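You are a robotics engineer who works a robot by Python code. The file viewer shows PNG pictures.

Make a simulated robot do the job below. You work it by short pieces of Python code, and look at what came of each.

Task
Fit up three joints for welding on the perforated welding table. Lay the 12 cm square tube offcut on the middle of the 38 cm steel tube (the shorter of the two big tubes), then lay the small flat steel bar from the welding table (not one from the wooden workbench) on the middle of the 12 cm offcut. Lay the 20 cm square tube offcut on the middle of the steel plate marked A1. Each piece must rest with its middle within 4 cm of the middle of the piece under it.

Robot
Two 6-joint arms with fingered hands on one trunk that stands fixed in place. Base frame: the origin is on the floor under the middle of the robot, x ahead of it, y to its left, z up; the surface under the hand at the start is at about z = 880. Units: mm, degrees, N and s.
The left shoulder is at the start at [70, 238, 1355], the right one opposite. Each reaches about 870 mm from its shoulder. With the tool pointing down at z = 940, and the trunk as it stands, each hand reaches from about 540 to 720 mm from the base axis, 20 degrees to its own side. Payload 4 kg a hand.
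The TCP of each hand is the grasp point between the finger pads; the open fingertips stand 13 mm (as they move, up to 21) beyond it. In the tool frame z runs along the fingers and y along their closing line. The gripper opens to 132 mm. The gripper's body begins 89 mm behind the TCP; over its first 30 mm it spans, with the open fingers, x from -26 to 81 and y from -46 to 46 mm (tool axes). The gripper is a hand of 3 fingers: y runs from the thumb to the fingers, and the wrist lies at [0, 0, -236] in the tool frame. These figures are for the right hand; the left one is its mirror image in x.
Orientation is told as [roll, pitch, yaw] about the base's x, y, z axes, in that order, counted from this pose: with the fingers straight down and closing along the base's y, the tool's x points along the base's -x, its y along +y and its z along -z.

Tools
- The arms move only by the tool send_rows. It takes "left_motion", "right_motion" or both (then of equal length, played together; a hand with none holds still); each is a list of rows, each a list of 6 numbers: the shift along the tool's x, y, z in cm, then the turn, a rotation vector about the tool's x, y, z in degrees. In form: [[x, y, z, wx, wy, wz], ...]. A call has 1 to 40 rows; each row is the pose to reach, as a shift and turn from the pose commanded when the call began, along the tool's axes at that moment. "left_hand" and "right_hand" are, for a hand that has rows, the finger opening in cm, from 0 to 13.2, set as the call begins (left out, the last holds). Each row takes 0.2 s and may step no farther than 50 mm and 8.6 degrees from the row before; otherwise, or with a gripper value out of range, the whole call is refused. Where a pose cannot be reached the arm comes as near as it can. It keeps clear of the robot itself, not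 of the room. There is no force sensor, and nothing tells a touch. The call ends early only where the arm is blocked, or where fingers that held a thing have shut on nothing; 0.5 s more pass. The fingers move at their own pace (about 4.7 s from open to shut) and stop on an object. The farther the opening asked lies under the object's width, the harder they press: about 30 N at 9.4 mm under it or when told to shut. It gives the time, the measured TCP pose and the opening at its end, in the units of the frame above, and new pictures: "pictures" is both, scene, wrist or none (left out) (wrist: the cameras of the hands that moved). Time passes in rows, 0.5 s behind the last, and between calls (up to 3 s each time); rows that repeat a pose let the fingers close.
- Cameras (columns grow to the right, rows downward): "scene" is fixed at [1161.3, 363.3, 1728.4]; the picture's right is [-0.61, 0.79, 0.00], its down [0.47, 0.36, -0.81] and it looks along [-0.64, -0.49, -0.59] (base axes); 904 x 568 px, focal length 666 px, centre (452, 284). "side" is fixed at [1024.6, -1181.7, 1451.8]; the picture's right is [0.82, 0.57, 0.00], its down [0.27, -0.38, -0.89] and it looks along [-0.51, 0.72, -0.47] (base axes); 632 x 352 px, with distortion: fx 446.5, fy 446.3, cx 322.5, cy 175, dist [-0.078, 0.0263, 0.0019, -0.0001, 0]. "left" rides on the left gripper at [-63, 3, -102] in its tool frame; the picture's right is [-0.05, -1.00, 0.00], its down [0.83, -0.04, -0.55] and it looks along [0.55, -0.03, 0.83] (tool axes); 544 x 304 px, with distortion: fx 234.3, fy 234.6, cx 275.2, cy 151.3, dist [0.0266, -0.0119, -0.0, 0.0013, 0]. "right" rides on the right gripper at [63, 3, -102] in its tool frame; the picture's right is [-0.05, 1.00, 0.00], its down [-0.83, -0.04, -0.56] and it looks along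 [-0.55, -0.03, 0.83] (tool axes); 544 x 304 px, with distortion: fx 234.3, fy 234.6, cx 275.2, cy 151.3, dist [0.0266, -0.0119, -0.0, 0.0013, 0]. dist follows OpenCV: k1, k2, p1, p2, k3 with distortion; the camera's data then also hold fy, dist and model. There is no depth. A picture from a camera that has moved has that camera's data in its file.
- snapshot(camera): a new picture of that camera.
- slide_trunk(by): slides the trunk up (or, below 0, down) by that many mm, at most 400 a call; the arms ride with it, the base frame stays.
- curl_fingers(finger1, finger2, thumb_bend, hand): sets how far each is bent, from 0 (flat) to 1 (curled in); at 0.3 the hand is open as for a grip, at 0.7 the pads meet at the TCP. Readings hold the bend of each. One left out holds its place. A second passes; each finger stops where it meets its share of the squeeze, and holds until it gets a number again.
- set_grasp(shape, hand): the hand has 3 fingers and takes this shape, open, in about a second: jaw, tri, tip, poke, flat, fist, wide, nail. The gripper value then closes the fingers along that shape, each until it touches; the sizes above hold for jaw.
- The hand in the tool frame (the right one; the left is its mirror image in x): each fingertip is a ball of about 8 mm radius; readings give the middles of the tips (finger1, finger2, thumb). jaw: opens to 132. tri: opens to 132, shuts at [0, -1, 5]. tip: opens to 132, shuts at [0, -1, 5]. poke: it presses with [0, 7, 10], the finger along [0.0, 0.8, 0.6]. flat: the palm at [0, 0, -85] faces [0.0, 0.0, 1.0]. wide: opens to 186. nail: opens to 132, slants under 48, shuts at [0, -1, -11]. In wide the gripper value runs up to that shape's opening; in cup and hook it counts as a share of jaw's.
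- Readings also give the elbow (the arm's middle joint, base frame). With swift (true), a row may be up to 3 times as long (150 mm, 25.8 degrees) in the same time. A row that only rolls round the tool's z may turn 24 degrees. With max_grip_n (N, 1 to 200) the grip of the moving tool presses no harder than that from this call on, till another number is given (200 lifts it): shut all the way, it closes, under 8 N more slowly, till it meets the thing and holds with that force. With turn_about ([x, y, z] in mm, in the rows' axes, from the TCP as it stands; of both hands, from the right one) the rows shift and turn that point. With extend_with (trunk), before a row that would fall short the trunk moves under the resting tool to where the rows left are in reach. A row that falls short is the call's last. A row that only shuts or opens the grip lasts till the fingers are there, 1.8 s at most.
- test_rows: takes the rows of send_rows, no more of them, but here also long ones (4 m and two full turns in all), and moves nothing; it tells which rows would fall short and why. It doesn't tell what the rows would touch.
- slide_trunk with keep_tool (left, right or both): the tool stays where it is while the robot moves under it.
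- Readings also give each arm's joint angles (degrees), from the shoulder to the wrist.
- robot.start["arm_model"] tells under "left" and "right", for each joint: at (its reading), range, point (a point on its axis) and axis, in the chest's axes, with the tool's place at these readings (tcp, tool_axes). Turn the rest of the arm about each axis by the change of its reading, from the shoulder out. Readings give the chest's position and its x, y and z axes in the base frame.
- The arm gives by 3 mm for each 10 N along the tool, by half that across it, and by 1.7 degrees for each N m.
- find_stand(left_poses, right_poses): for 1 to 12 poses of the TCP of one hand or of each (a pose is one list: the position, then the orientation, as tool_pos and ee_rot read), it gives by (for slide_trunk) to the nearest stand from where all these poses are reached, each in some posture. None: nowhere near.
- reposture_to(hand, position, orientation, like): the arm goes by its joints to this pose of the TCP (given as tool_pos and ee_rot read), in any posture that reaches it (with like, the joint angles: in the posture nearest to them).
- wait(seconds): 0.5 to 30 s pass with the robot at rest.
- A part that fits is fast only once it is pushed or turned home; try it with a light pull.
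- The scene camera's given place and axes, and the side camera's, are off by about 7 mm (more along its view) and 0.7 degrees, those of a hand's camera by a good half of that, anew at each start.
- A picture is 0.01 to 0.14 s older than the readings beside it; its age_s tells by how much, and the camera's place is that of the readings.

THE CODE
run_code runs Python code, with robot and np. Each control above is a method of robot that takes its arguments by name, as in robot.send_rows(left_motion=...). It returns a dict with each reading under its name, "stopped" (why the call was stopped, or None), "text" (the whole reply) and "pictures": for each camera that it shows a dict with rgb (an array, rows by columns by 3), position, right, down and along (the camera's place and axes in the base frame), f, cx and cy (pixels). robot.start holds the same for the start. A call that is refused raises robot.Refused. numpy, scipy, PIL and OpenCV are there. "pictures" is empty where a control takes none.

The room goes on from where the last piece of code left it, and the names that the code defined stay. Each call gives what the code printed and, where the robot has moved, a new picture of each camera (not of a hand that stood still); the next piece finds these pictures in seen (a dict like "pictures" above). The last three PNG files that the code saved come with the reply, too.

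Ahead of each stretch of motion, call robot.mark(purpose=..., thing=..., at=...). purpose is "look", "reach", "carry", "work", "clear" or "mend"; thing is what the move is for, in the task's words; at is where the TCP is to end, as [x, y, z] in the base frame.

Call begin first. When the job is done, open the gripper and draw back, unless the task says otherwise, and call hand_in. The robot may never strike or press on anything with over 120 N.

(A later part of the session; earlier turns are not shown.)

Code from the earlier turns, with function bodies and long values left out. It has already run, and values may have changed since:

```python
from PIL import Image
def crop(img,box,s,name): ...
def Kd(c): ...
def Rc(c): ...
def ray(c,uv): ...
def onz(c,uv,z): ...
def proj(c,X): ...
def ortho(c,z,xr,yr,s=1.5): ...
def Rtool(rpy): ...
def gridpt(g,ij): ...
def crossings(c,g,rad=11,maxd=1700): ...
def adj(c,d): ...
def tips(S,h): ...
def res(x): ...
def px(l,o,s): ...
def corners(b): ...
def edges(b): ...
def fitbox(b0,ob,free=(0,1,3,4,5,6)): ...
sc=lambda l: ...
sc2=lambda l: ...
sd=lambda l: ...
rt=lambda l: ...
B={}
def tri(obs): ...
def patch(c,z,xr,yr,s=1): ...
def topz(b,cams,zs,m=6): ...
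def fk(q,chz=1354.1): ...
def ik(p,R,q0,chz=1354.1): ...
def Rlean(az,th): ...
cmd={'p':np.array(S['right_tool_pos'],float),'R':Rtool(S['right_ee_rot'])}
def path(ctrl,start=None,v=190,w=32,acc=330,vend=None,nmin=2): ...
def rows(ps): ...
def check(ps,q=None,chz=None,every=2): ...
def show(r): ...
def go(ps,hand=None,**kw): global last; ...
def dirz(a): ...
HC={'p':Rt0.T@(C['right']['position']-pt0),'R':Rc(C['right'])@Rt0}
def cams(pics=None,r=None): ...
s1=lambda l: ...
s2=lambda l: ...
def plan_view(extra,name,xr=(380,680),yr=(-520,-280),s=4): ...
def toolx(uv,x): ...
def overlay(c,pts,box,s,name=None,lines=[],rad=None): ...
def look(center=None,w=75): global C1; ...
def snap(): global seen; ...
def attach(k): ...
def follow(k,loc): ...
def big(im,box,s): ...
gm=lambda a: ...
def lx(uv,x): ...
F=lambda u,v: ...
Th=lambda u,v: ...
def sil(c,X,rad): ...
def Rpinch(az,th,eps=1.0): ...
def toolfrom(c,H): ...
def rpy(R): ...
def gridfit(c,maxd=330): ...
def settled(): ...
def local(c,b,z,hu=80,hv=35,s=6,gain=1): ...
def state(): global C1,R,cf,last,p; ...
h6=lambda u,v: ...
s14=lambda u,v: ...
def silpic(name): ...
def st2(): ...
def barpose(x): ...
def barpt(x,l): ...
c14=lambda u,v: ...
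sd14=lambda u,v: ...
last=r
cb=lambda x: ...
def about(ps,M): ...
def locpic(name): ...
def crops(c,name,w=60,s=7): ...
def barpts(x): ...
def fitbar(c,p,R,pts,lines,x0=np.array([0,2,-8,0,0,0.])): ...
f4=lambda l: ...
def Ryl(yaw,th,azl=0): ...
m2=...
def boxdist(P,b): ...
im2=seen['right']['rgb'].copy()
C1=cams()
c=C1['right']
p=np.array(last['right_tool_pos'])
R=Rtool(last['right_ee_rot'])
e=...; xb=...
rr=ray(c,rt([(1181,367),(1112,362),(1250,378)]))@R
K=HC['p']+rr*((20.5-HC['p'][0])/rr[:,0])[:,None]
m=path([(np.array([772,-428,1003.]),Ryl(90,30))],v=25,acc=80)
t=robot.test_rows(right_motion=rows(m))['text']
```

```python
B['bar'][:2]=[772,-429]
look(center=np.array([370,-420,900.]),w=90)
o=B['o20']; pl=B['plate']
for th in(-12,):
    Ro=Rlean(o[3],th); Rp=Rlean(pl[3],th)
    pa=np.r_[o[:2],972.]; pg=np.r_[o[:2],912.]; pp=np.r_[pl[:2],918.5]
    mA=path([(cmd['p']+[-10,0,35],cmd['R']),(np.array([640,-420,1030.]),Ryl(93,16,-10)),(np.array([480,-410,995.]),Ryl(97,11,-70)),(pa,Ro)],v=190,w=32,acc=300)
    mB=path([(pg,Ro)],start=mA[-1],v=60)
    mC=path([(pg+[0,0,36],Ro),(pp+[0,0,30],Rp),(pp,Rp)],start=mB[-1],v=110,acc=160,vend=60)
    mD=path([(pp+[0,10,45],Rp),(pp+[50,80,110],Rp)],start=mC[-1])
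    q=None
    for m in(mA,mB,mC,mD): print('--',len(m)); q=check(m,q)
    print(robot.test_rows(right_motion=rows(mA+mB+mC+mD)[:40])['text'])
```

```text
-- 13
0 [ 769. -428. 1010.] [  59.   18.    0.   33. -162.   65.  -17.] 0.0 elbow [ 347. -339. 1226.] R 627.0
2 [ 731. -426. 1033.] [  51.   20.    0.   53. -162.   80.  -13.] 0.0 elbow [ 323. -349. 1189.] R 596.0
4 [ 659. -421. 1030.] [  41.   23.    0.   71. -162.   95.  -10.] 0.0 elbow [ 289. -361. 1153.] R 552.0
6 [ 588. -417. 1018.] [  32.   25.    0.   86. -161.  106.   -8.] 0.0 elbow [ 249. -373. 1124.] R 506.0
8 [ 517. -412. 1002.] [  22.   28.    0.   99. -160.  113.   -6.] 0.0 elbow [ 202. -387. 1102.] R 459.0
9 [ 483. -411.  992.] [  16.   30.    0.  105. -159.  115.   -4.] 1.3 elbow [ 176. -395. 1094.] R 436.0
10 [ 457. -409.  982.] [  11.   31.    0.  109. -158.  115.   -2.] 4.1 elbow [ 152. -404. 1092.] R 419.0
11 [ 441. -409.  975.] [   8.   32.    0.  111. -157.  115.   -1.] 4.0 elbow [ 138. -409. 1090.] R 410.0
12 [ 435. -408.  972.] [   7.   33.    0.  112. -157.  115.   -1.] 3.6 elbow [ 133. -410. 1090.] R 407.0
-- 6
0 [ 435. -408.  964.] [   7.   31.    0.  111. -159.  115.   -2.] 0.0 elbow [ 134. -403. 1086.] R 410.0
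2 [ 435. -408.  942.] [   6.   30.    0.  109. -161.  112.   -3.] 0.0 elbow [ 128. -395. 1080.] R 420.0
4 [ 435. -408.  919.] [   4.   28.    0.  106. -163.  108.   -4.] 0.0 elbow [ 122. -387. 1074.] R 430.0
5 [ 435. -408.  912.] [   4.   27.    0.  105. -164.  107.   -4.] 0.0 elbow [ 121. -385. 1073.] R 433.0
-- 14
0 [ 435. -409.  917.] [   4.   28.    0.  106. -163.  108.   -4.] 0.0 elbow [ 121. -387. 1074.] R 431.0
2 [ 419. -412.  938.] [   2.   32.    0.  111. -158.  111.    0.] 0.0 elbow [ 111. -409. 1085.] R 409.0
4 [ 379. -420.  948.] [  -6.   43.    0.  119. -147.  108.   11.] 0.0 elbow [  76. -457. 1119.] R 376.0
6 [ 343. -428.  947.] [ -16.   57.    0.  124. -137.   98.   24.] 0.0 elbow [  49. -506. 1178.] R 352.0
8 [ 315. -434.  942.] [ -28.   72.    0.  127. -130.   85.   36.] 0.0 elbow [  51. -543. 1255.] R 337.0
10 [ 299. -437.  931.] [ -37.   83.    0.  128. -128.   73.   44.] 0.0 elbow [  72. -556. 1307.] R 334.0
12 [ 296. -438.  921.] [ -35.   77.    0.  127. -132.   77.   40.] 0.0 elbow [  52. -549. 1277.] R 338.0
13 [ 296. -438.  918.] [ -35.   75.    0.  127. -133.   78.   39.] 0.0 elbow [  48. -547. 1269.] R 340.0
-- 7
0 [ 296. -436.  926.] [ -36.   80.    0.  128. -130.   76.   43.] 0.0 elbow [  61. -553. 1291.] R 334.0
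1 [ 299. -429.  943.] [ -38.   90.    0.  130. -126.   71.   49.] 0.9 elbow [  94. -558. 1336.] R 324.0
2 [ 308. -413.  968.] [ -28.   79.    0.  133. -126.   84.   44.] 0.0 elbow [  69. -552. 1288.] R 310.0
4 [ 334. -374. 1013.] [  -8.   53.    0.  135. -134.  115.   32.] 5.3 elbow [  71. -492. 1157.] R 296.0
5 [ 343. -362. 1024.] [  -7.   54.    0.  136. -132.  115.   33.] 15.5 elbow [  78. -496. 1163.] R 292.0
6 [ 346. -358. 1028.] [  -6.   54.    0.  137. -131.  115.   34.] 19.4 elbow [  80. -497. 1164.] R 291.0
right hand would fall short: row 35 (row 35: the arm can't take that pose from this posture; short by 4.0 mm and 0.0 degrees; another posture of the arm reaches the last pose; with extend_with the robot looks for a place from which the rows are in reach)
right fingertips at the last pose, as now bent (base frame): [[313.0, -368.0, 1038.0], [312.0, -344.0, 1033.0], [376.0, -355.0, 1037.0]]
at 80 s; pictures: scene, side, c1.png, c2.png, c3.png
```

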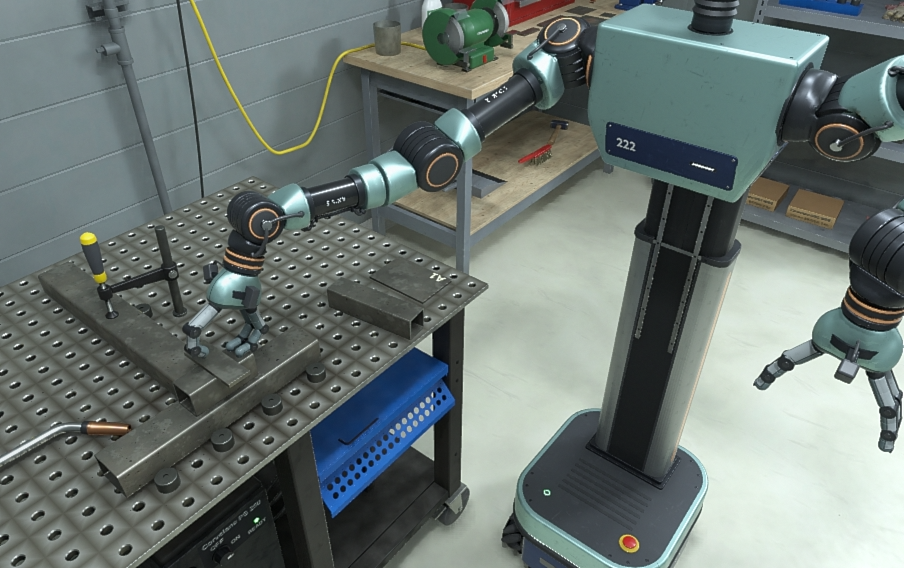

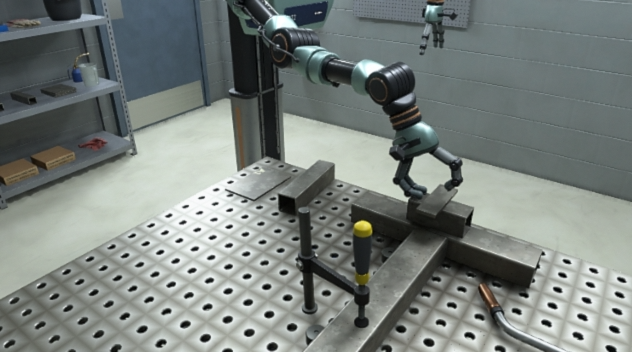

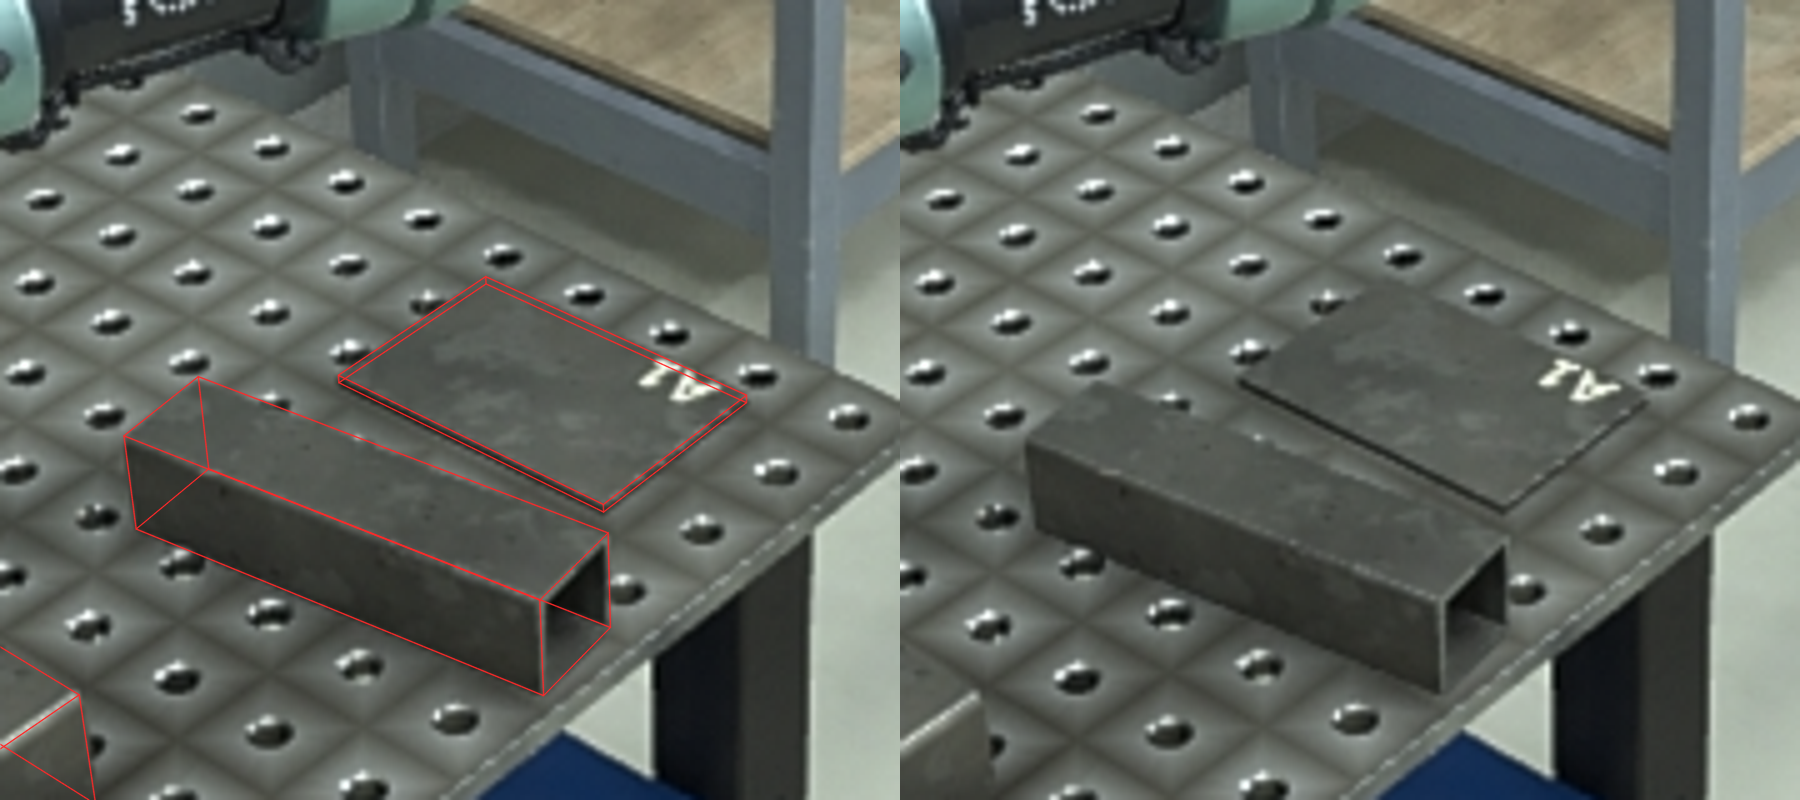

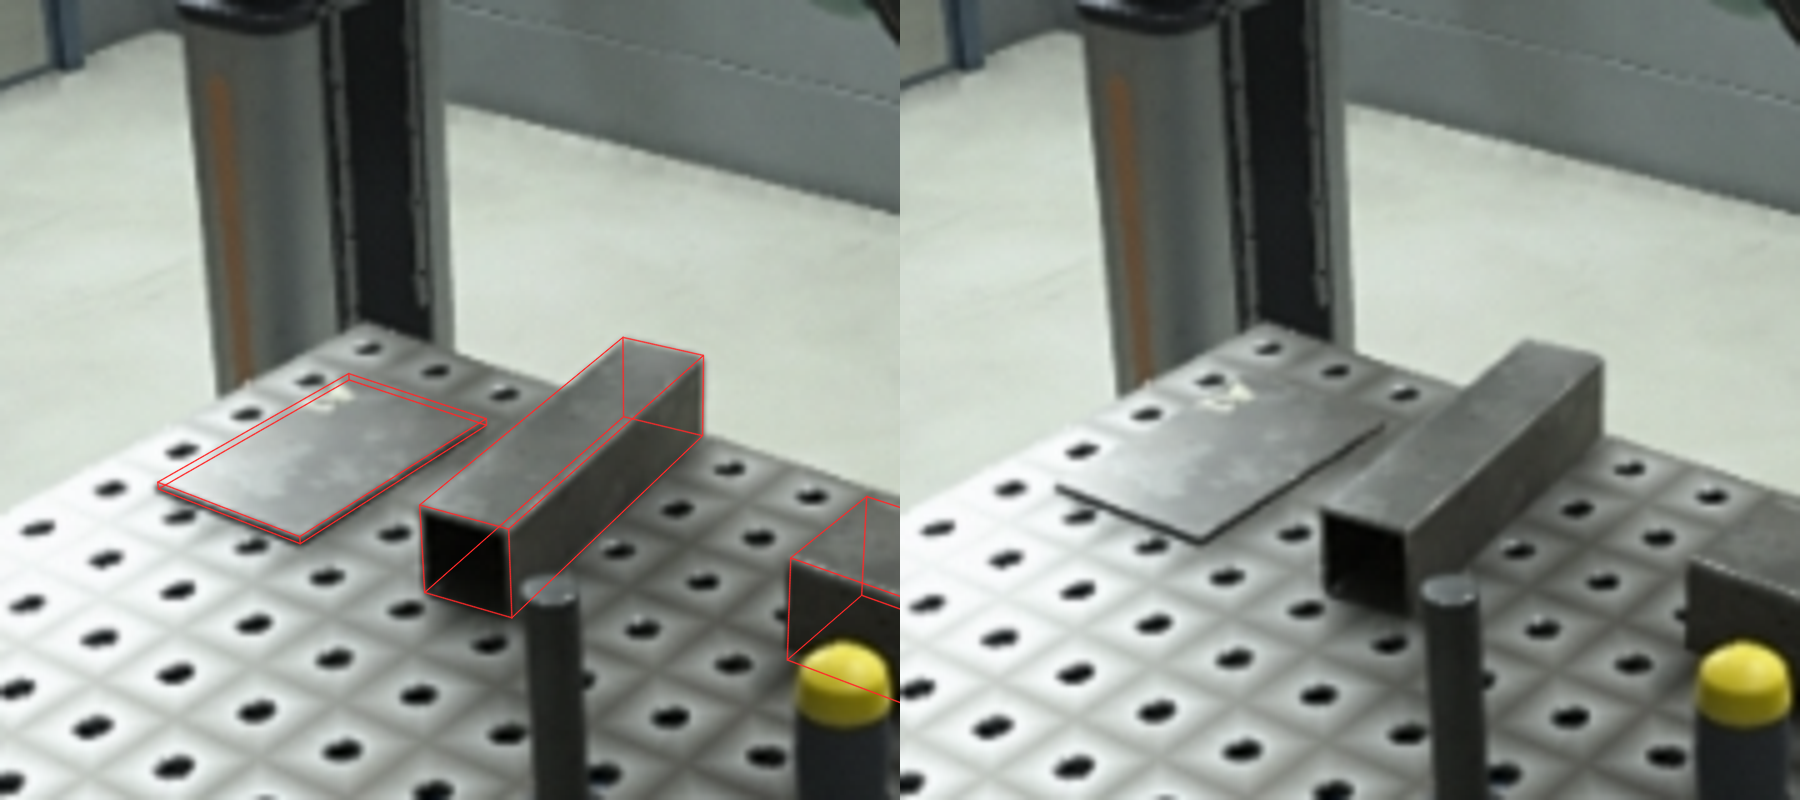

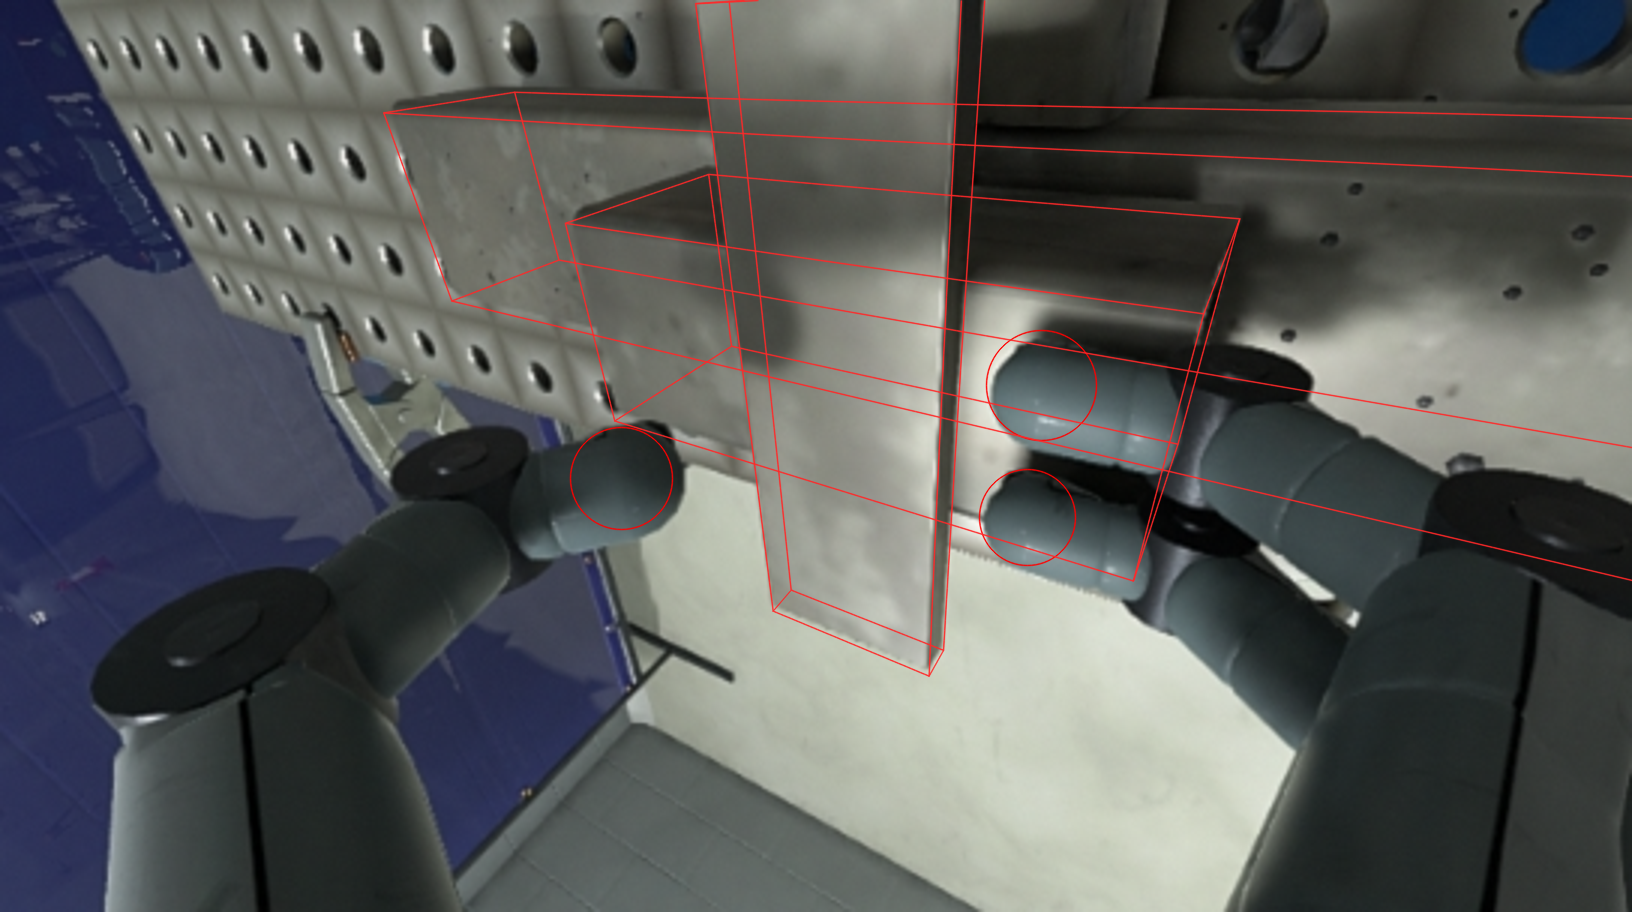

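```python
def plan(dz,th):
    Ro=Rlean(o[3],th); Rp=Rlean(pl[3],th); s=(cmd['p']+[0,0,dz],cmd['R'])
    mA=path([(np.array([640,-420,1065.]),Ryl(93,20)),(np.array([470,-410,1020.]),Ryl(97,6)),(pa,Ro)],start=s,v=200,w=32,acc=300)
    mB=path([(pg,Ro)],start=mA[-1],v=60)
    mC=path([(pg+[0,0,36],Ro),(pp+[0,0,30],Rp),(pp,Rp)],start=mB[-1],v=110,acc=160,vend=60)
    mD=path([(pp+[0,6,50],Rp),(pp+[60,60,95],Rp)],start=mC[-1])
    return mA,mB,mC,mD
for dz,th in((80,0),(110,0),(110,4)):
    print('=====',dz,th); q=None
    for m in plan(dz,th): print('--',len(m)); q=check(m,q,1354+dz,every=3)
```

```text
===== 80 0
-- 13
0 [ 765. -428. 1082.] [  58.   18.    0.   34. -162.   65.  -17.] 0.0 elbow [ 345. -339. 1300.] R 626.0
3 [ 684. -423. 1070.] [  40.   22.    0.   64. -158.   83.  -12.] 0.0 elbow [ 285. -360. 1228.] R 572.0
6 [ 574. -416. 1047.] [  24.   29.    0.   86. -151.   96.   -6.] 0.0 elbow [ 210. -393. 1190.] R 504.0
9 [ 471. -410. 1006.] [   9.   35.    0.   99. -144.  101.   -2.] 0.0 elbow [ 140. -421. 1179.] R 460.0
12 [ 435. -408.  972.] [   4.   34.    0.   98. -145.  101.   -3.] 0.0 elbow [ 120. -417. 1172.] R 462.0
-- 6
0 [ 435. -408.  964.] [   4.   33.    0.   97. -146.  100.   -4.] 0.0 elbow [ 120. -414. 1170.] R 466.0
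3 [ 435. -408.  930.] [   4.   30.    0.   92. -149.   96.   -6.] 0.0 elbow [ 118. -400. 1161.] R 484.0
5 [ 435. -408.  912.] [   4.   29.    0.   89. -151.   93.   -8.] 0.0 elbow [ 119. -392. 1156.] R 494.0
-- 14
0 [ 435. -409.  917.] [   4.   29.    0.   90. -151.   94.   -7.] 0.0 elbow [ 118. -395. 1158.] R 491.0
3 [ 400. -416.  945.] [  -4.   38.    0.  101. -142.   95.    1.] 0.0 elbow [  83. -434. 1180.] R 452.0
6 [ 343. -428.  947.] [ -18.   51.    0.  109. -132.   84.   12.] 0.0 elbow [  36. -488. 1235.] R 416.0
9 [ 306. -436.  937.] [ -29.   60.    0.  112. -128.   73.   19.] 0.0 elbow [  19. -516. 1282.] R 404.0
12 [ 296. -438.  921.] [ -31.   58.    0.  111. -130.   72.   18.] 0.0 elbow [  10. -510. 1274.] R 410.0
13 [ 296. -438.  918.] [ -30.   58.    0.  111. -130.   72.   17.] 0.0 elbow [   9. -508. 1271.] R 411.0
-- 7
0 [ 296. -437.  925.] [ -31.   59.    0.  112. -129.   71.   19.] 0.0 elbow [  12. -514. 1280.] R 406.0
3 [ 326. -405.  987.] [ -24.   62.    0.  120. -126.   82.   25.] 0.0 elbow [  36. -519. 1283.] R 372.0
6 [ 356. -378. 1014.] [ -12.   49.    0.  120. -132.   99.   22.] 0.0 elbow [  57. -479. 1222.] R 368.0
===== 110 0
-- 13
0 [ 765. -428. 1110.] [  58.   18.    0.   33. -162.   64.  -17.] 0.0 elbow [ 345. -339. 1330.] R 627.0
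3 [ 685. -423. 1083.] [  40.   22.    0.   61. -159.   80.  -12.] 0.0 elbow [ 285. -357. 1256.] R 577.0
6 [ 577. -416. 1048.] [  23.   27.    0.   83. -153.   92.   -8.] 0.0 elbow [ 208. -385. 1214.] R 516.0
9 [ 472. -410. 1007.] [   8.   32.    0.   95. -147.   97.   -4.] 0.0 elbow [ 137. -409. 1201.] R 474.0
12 [ 435. -408.  972.] [   4.   31.    0.   94. -148.   97.   -6.] 0.0 elbow [ 118. -405. 1193.] R 477.0
-- 6
0 [ 435. -408.  964.] [   4.   31.    0.   93. -149.   96.   -6.] 0.0 elbow [ 118. -401. 1192.] R 481.0
3 [ 435. -408.  930.] [   4.   28.    0.   87. -152.   92.   -9.] 0.0 elbow [ 119. -388. 1184.] R 501.0
5 [ 435. -408.  912.] [   4.   27.    0.   84. -153.   89.  -10.] 0.0 elbow [ 121. -381. 1181.] R 512.0
-- 14
0 [ 435. -409.  917.] [   4.   27.    0.   85. -153.   90.  -10.] 0.0 elbow [ 120. -383. 1182.] R 509.0
3 [ 400. -416.  945.] [  -4.   34.    0.   96. -146.   91.   -3.] 0.0 elbow [  83. -418. 1198.] R 470.0
6 [ 343. -428.  947.] [ -17.   45.    0.  105. -137.   84.    7.] 0.0 elbow [  33. -465. 1240.] R 435.0
9 [ 306. -436.  937.] [ -26.   52.    0.  108. -133.   75.   13.] 0.0 elbow [   9. -488. 1272.] R 424.0
12 [ 296. -438.  921.] [ -27.   50.    0.  106. -135.   74.   12.] 0.0 elbow [   2. -482. 1267.] R 431.0
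13 [ 296. -438.  918.] [ -27.   49.    0.  106. -135.   74.   11.] 0.0 elbow [   2. -480. 1265.] R 432.0
-- 7
0 [ 296. -437.  925.] [ -28.   51.    0.  107. -134.   74.   13.] 0.0 elbow [   2. -485. 1271.] R 427.0
3 [ 326. -405.  987.] [ -22.   53.    0.  116. -132.   85.   19.] 0.0 elbow [  25. -492. 1273.] R 389.0
6 [ 356. -378. 1014.] [ -12.   43.    0.  117. -137.   97.   17.] 0.0 elbow [  50. -458. 1231.] R 384.0
===== 110 4
-- 13
0 [ 765. -428. 1110.] [  58.   18.    0.   33. -162.   64.  -17.] 0.0 elbow [ 345. -339. 1330.] R 627.0
3 [ 685. -423. 1083.] [  40.   22.    0.   61. -159.   80.  -12.] 0.0 elbow [ 285. -357. 1256.] R 577.0
6 [ 577. -416. 1048.] [  23.   27.    0.   83. -153.   92.   -8.] 0.0 elbow [ 208. -385. 1214.] R 516.0
9 [ 472. -410. 1007.] [   8.   33.    0.   94. -145.   97.   -4.] 0.0 elbow [ 138. -413. 1203.] R 476.0
12 [ 435. -408.  972.] [   4.   33.    0.   92. -142.   96.   -6.] 0.0 elbow [ 121. -414. 1200.] R 485.0
-- 6
0 [ 435. -408.  964.] [   4.   33.    0.   91. -143.   95.   -7.] 0.0 elbow [ 121. -411. 1198.] R 489.0
3 [ 435. -408.  930.] [   5.   30.    0.   85. -146.   91.  -10.] 0.0 elbow [ 122. -397. 1190.] R 509.0
5 [ 435. -408.  912.] [   5.   28.    0.   82. -148.   89.  -12.] 0.0 elbow [ 125. -390. 1186.] R 520.0
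-- 14
0 [ 435. -409.  917.] [   5.   29.    0.   83. -147.   89.  -11.] 0.0 elbow [ 124. -392. 1187.] R 516.0
3 [ 400. -416.  945.] [  -3.   36.    0.   94. -140.   90.   -4.] 0.0 elbow [  86. -428. 1205.] R 478.0
6 [ 343. -428.  947.] [ -17.   48.    0.  103. -130.   81.    6.] 0.0 elbow [  35. -475. 1250.] R 443.0
9 [ 306. -436.  937.] [ -27.   54.    0.  106. -127.   72.   10.] 0.0 elbow [  13. -498. 1284.] R 432.0
12 [ 296. -438.  921.] [ -28.   52.    0.  104. -128.   70.    9.] 0.0 elbow [   6. -491. 1277.] R 439.0
13 [ 296. -438.  918.] [ -28.   52.    0.  104. -128.   71.    9.] 0.0 elbow [   5. -489. 1275.] R 441.0
-- 7
0 [ 296. -437.  925.] [ -28.   53.    0.  105. -127.   70.   10.] 0.0 elbow [   6. -495. 1282.] R 436.0
3 [ 326. -405.  987.] [ -23.   57.    0.  114. -125.   80.   18.] 0.0 elbow [  28. -505. 1291.] R 397.0
6 [ 356. -378. 1014.] [ -13.   48.    0.  115. -130.   93.   18.] 0.0 elbow [  49. -474. 1247.] R 391.0
at 80 s; pictures: none, as the robot has not moved
```

```python
robot.mark(purpose='clear',thing='small flat steel bar',at=(cmd['p']+[0,0,80]).round(1).tolist())
r=robot.slide_trunk(by=80); last=r; cmd['p']=cmd['p']+[0,0,80]; show(r); print(r['text'][-200:])
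assert not r['stopped'] and np.linalg.norm(np.array(r['right_tool_pos'])-cmd['p'])<6
mA=plan(0,0)[0]
t=robot.test_rows(right_motion=rows(mA))['text']; print(t); assert 'every row is in reach' in t
print(mA[-1][0]+np.array(r['right_fingertips'])@mA[-1][1].T)
robot.mark(purpose='reach',thing='20 cm square tube offcut',at=pg.round(1).tolist())
r=go(mA,hand=11.0)
assert not r['stopped']
r=robot.set_grasp(shape='jaw',hand='right'); last=r; show(r); settled(); look()
```

```text
stopped None clock 81.8 chest z 1436.4
tool_pos [771.1, -428.0, 1080.6]
ee_rot [-30.1, 0.0, 90.2]
gripper_width 42.7
bend [0.6, 0.6, 0.42]
fingertips [[12.6, 30.1, -9.7], [-12.2, 29.9, -11.4], [-0.2, -30.7, -12.3]]
joint angles [58.3, 18.5, 0.0, 33.0, -161.8, 63.5, -17.4]
elbow [344.4, -340.9, 1304.4]
err [-0.9  0.  -2.4] [ 0.  -0.1  0.2]
 -17.4]
right_elbow: [344.4, -340.9, 1304.4]
trunk travel left (down, up): [-881.0, 59.0]
chest position: [4.0, 0.1, 1436.4]
chest axes: [[1.0, 0.0, -0.003], [0.0, 1.0, -0.0002], [0.003, 0.0002, 1.0]]
every row is in reach
right fingertips at the last pose, as now bent (base frame): [[406.0, -425.0, 979.0], [403.0, -402.0, 980.0], [465.0, -405.0, 981.0]]
[[ 406.85 -424.94  981.7 ]
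 [ 403.75 -400.33  983.4 ]
 [ 465.41 -404.15  984.3 ]]
stopped None clock 85.4 chest z 1436.4
tool_pos [433.3, -410.4, 968.6]
ee_rot [-0.2, 0.1, 97.4]
gripper_width 108.0
bend [0.37, 0.37, 0.38]
fingertips [[11.5, 63.2, 4.6], [-12.4, 62.8, 4.8], [-0.2, -64.3, 4.0]]
joint angles [3.3, 34.7, 0.0, 98.6, -144.8, 100.0, -2.6]
elbow [114.9, -419.5, 1176.1]
err [-1.71 -1.96 -3.4 ] [-0.07 -0.21 -0.25]
stopped None clock 86.3 chest z 1436.4
tool_pos [433.1, -410.3, 968.5]
ee_rot [-0.2, 0.1, 97.4]
gripper_width 132.0
bend [0.3, 0.3, 0.3]
fingertips [[13.1, 73.0, 5.1], [-12.0, 74.0, 5.7], [0.1, -75.1, 3.2]]
joint angles [3.3, 34.7, 0.0, 98.6, -144.8, 100.0, -2.6]
elbow [114.9, -419.5, 1176.1]
err [-1.91 -1.86 -3.5 ] [-0.07 -0.21 -0.25]
settled [ 433.95 -412.08  970.04] [-0.18  0.16 97.52] err [-1.05 -3.64 -1.96]
at 86 s; pictures: scene, right, left, side, c1.png, c2.png, c3.png
```

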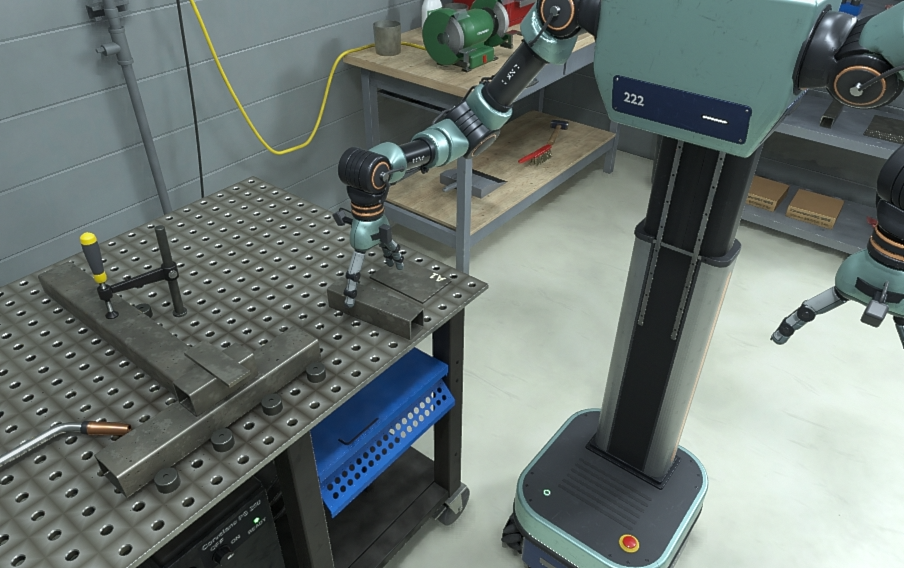

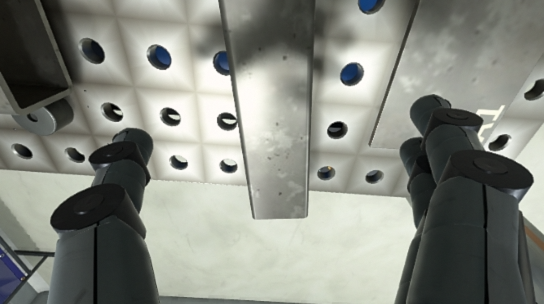

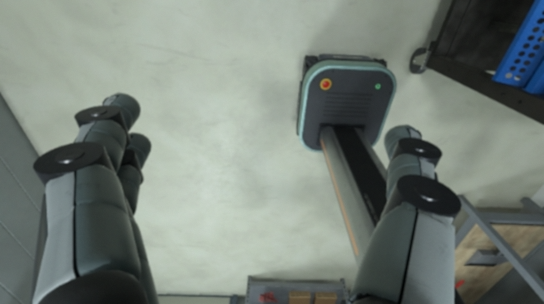

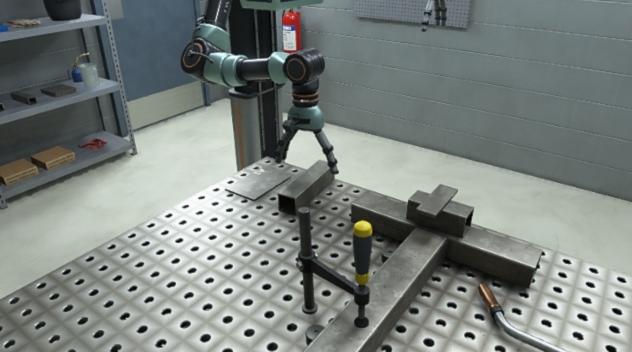

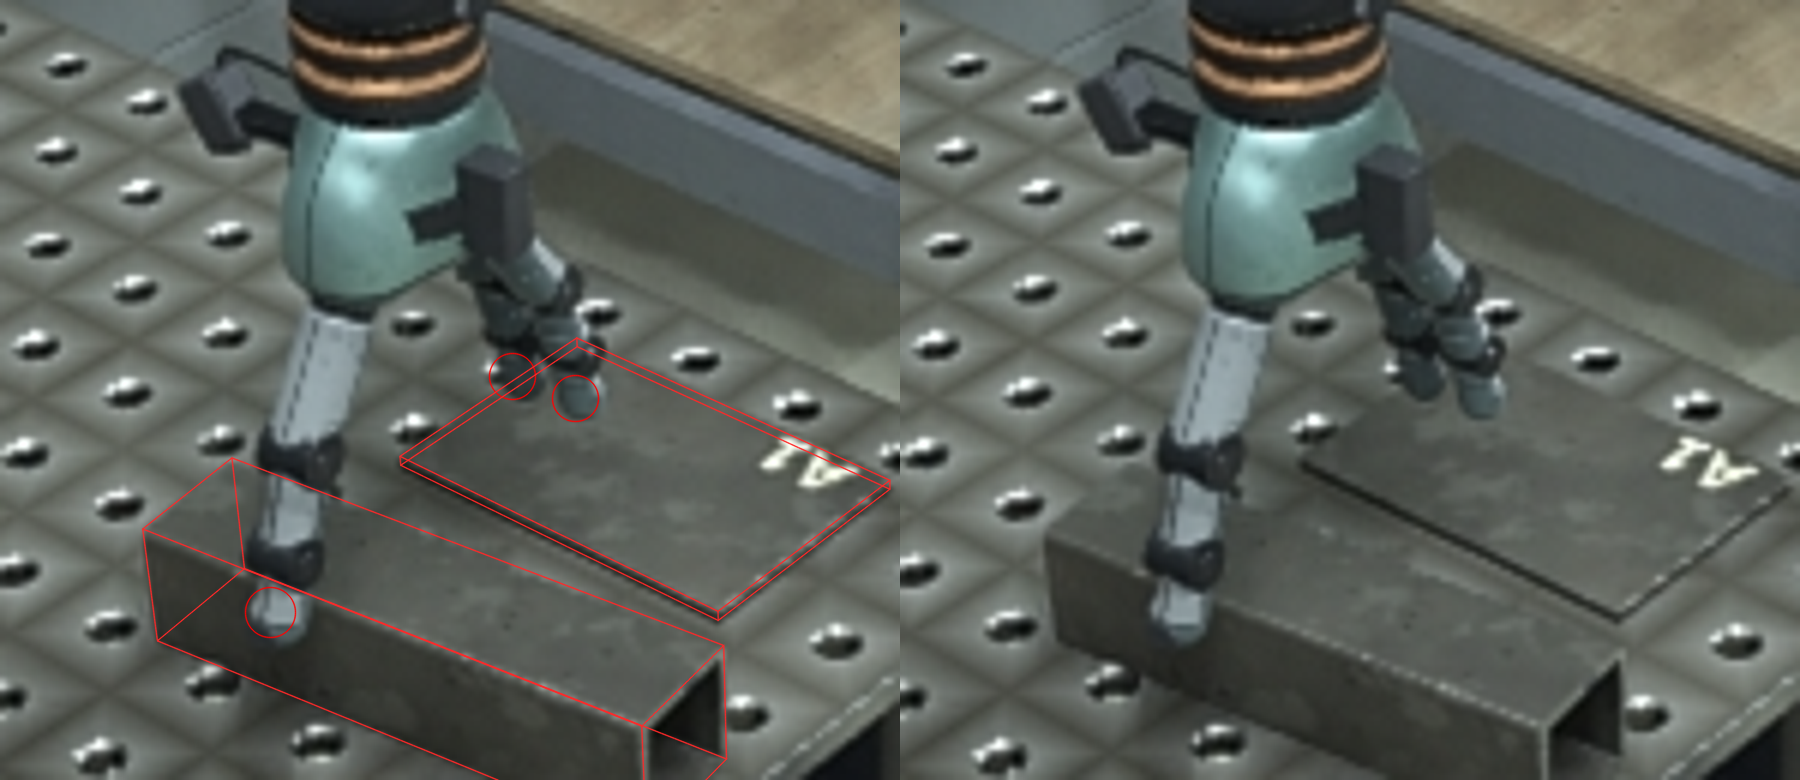

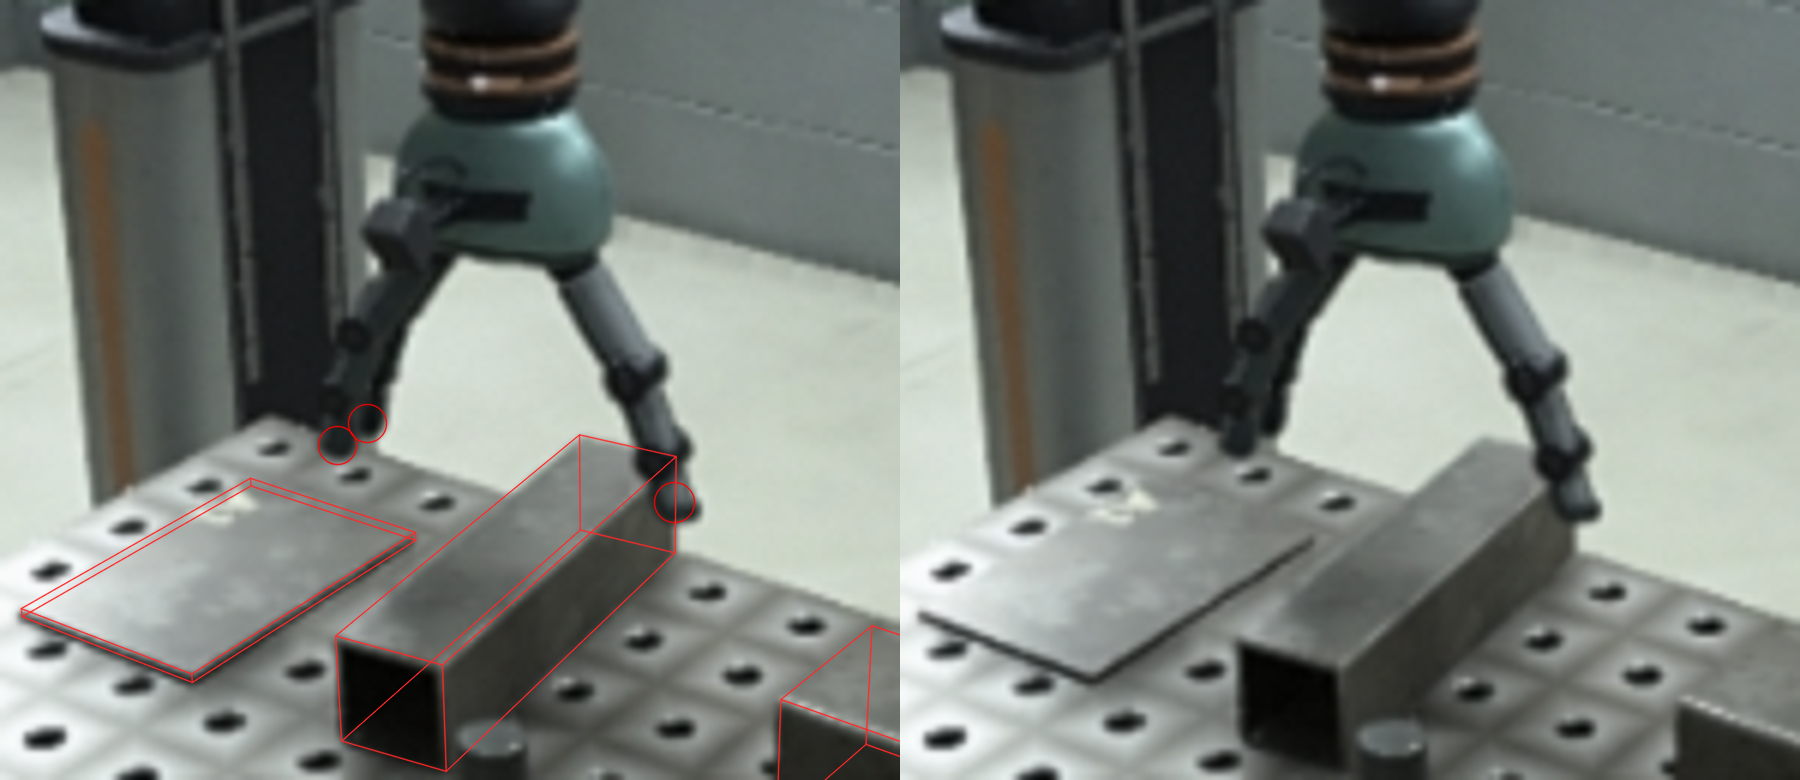

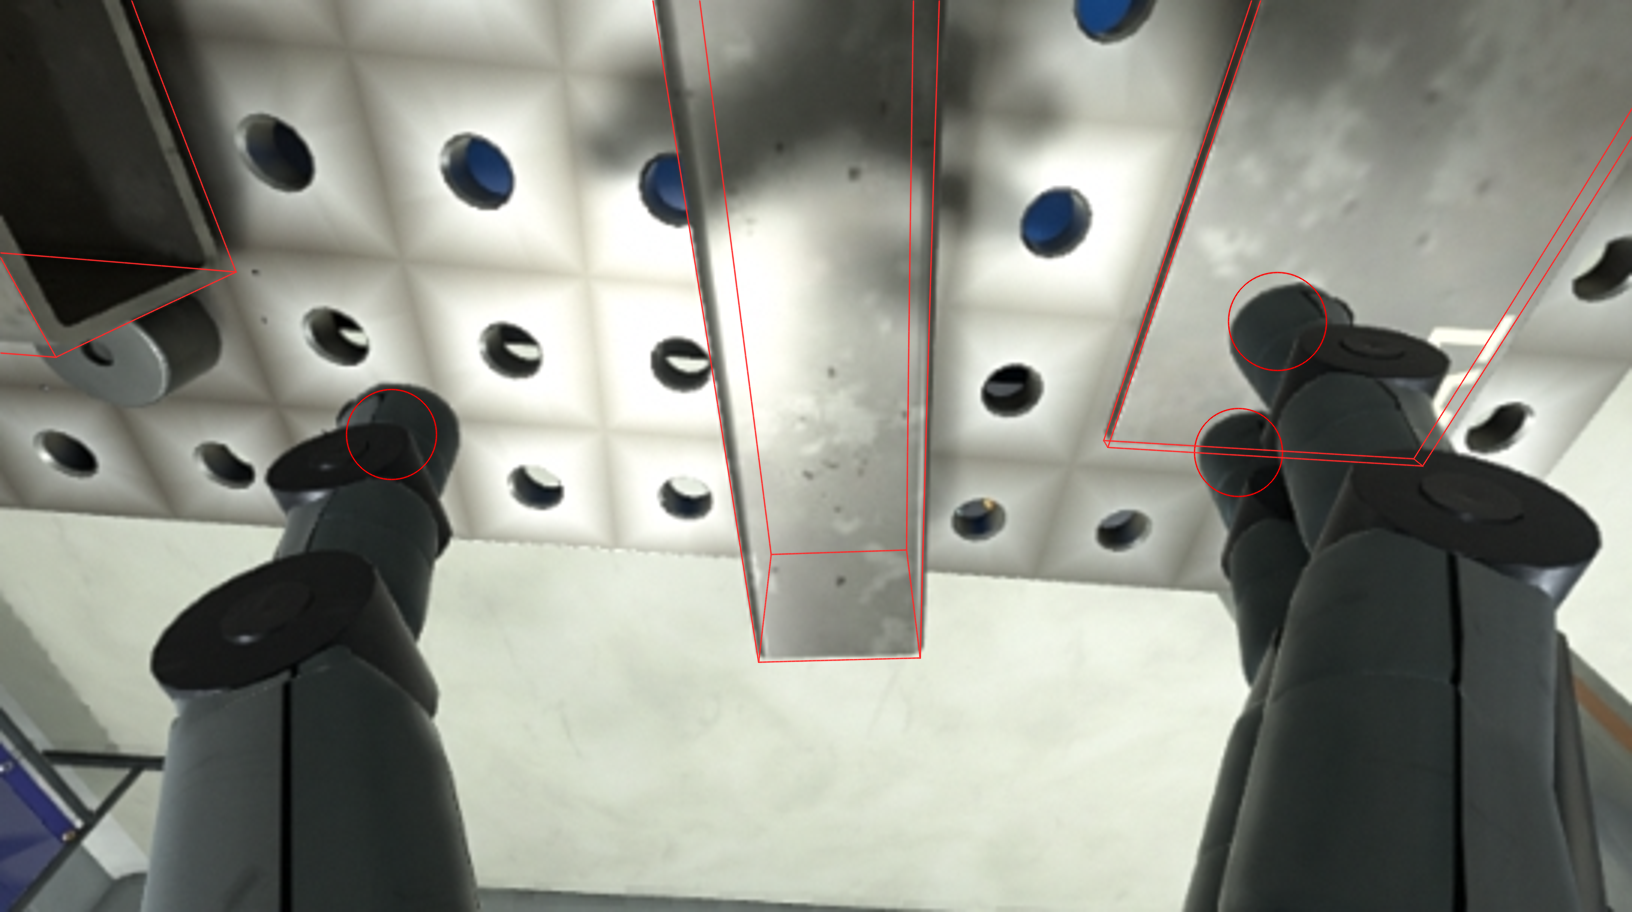

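```python
cmd['p']=cmd['p']+[-1.2,-2.8,-2.6]   # only relative moves are sent: take out the standing offset
Ro=Rlean(o[3],0); pg=np.r_[o[:2],908.]+0.5*dirz(o[3]+90)
m=path([(pg,Ro)],v=45,acc=100); print(len(m))
t=robot.test_rows(right_motion=rows(m))['text']; assert 'every row is in reach' in t,t
robot.mark(purpose='reach',thing='20 cm square tube offcut',at=pg.round(1).tolist())
r=go(m,hand=3.0)
if not r['stopped']: r=go([(cmd['p'],cmd['R'])],hand=0)
settled(); look()
```

```text
9
stopped None clock 88.6 chest z 1434.9
tool_pos [433.9, -406.2, 909.6]
ee_rot [-0.3, 0.1, 97.5]
gripper_width 44.2
bend [0.58, 0.58, 0.55]
fingertips [[11.3, 27.4, 4.9], [-12.0, 27.3, 4.9], [0.2, -33.2, 3.8]]
joint angles [3.1, 28.8, 0.0, 89.7, -151.3, 92.5, -7.8]
elbow [115.9, -391.4, 1158.3]
err [-0.61  2.31  1.6 ] [-0.06 -0.31 -0.15]
stopped None clock 89.0 chest z 1434.8
tool_pos [434.1, -406.2, 909.5]
ee_rot [-0.1, 0.1, 97.5]
gripper_width 44.5
bend [0.58, 0.58, 0.55]
fingertips [[11.3, 27.4, 4.9], [-12.3, 28.4, 5.1], [0.2, -33.2, 3.8]]
joint angles [3.2, 28.7, 0.0, 89.6, -151.4, 92.6, -7.8]
elbow [118.6, -394.4, 1155.4]
err [-0.41  2.31  1.5 ] [-0.09 -0.11 -0.15]
settled [ 435.64 -407.49  910.54] [-0.14  0.16 97.56] err [1.13 1.02 2.54]
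at 89 s; pictures: scene, right, side, c1.png, c2.png, c3.png
```

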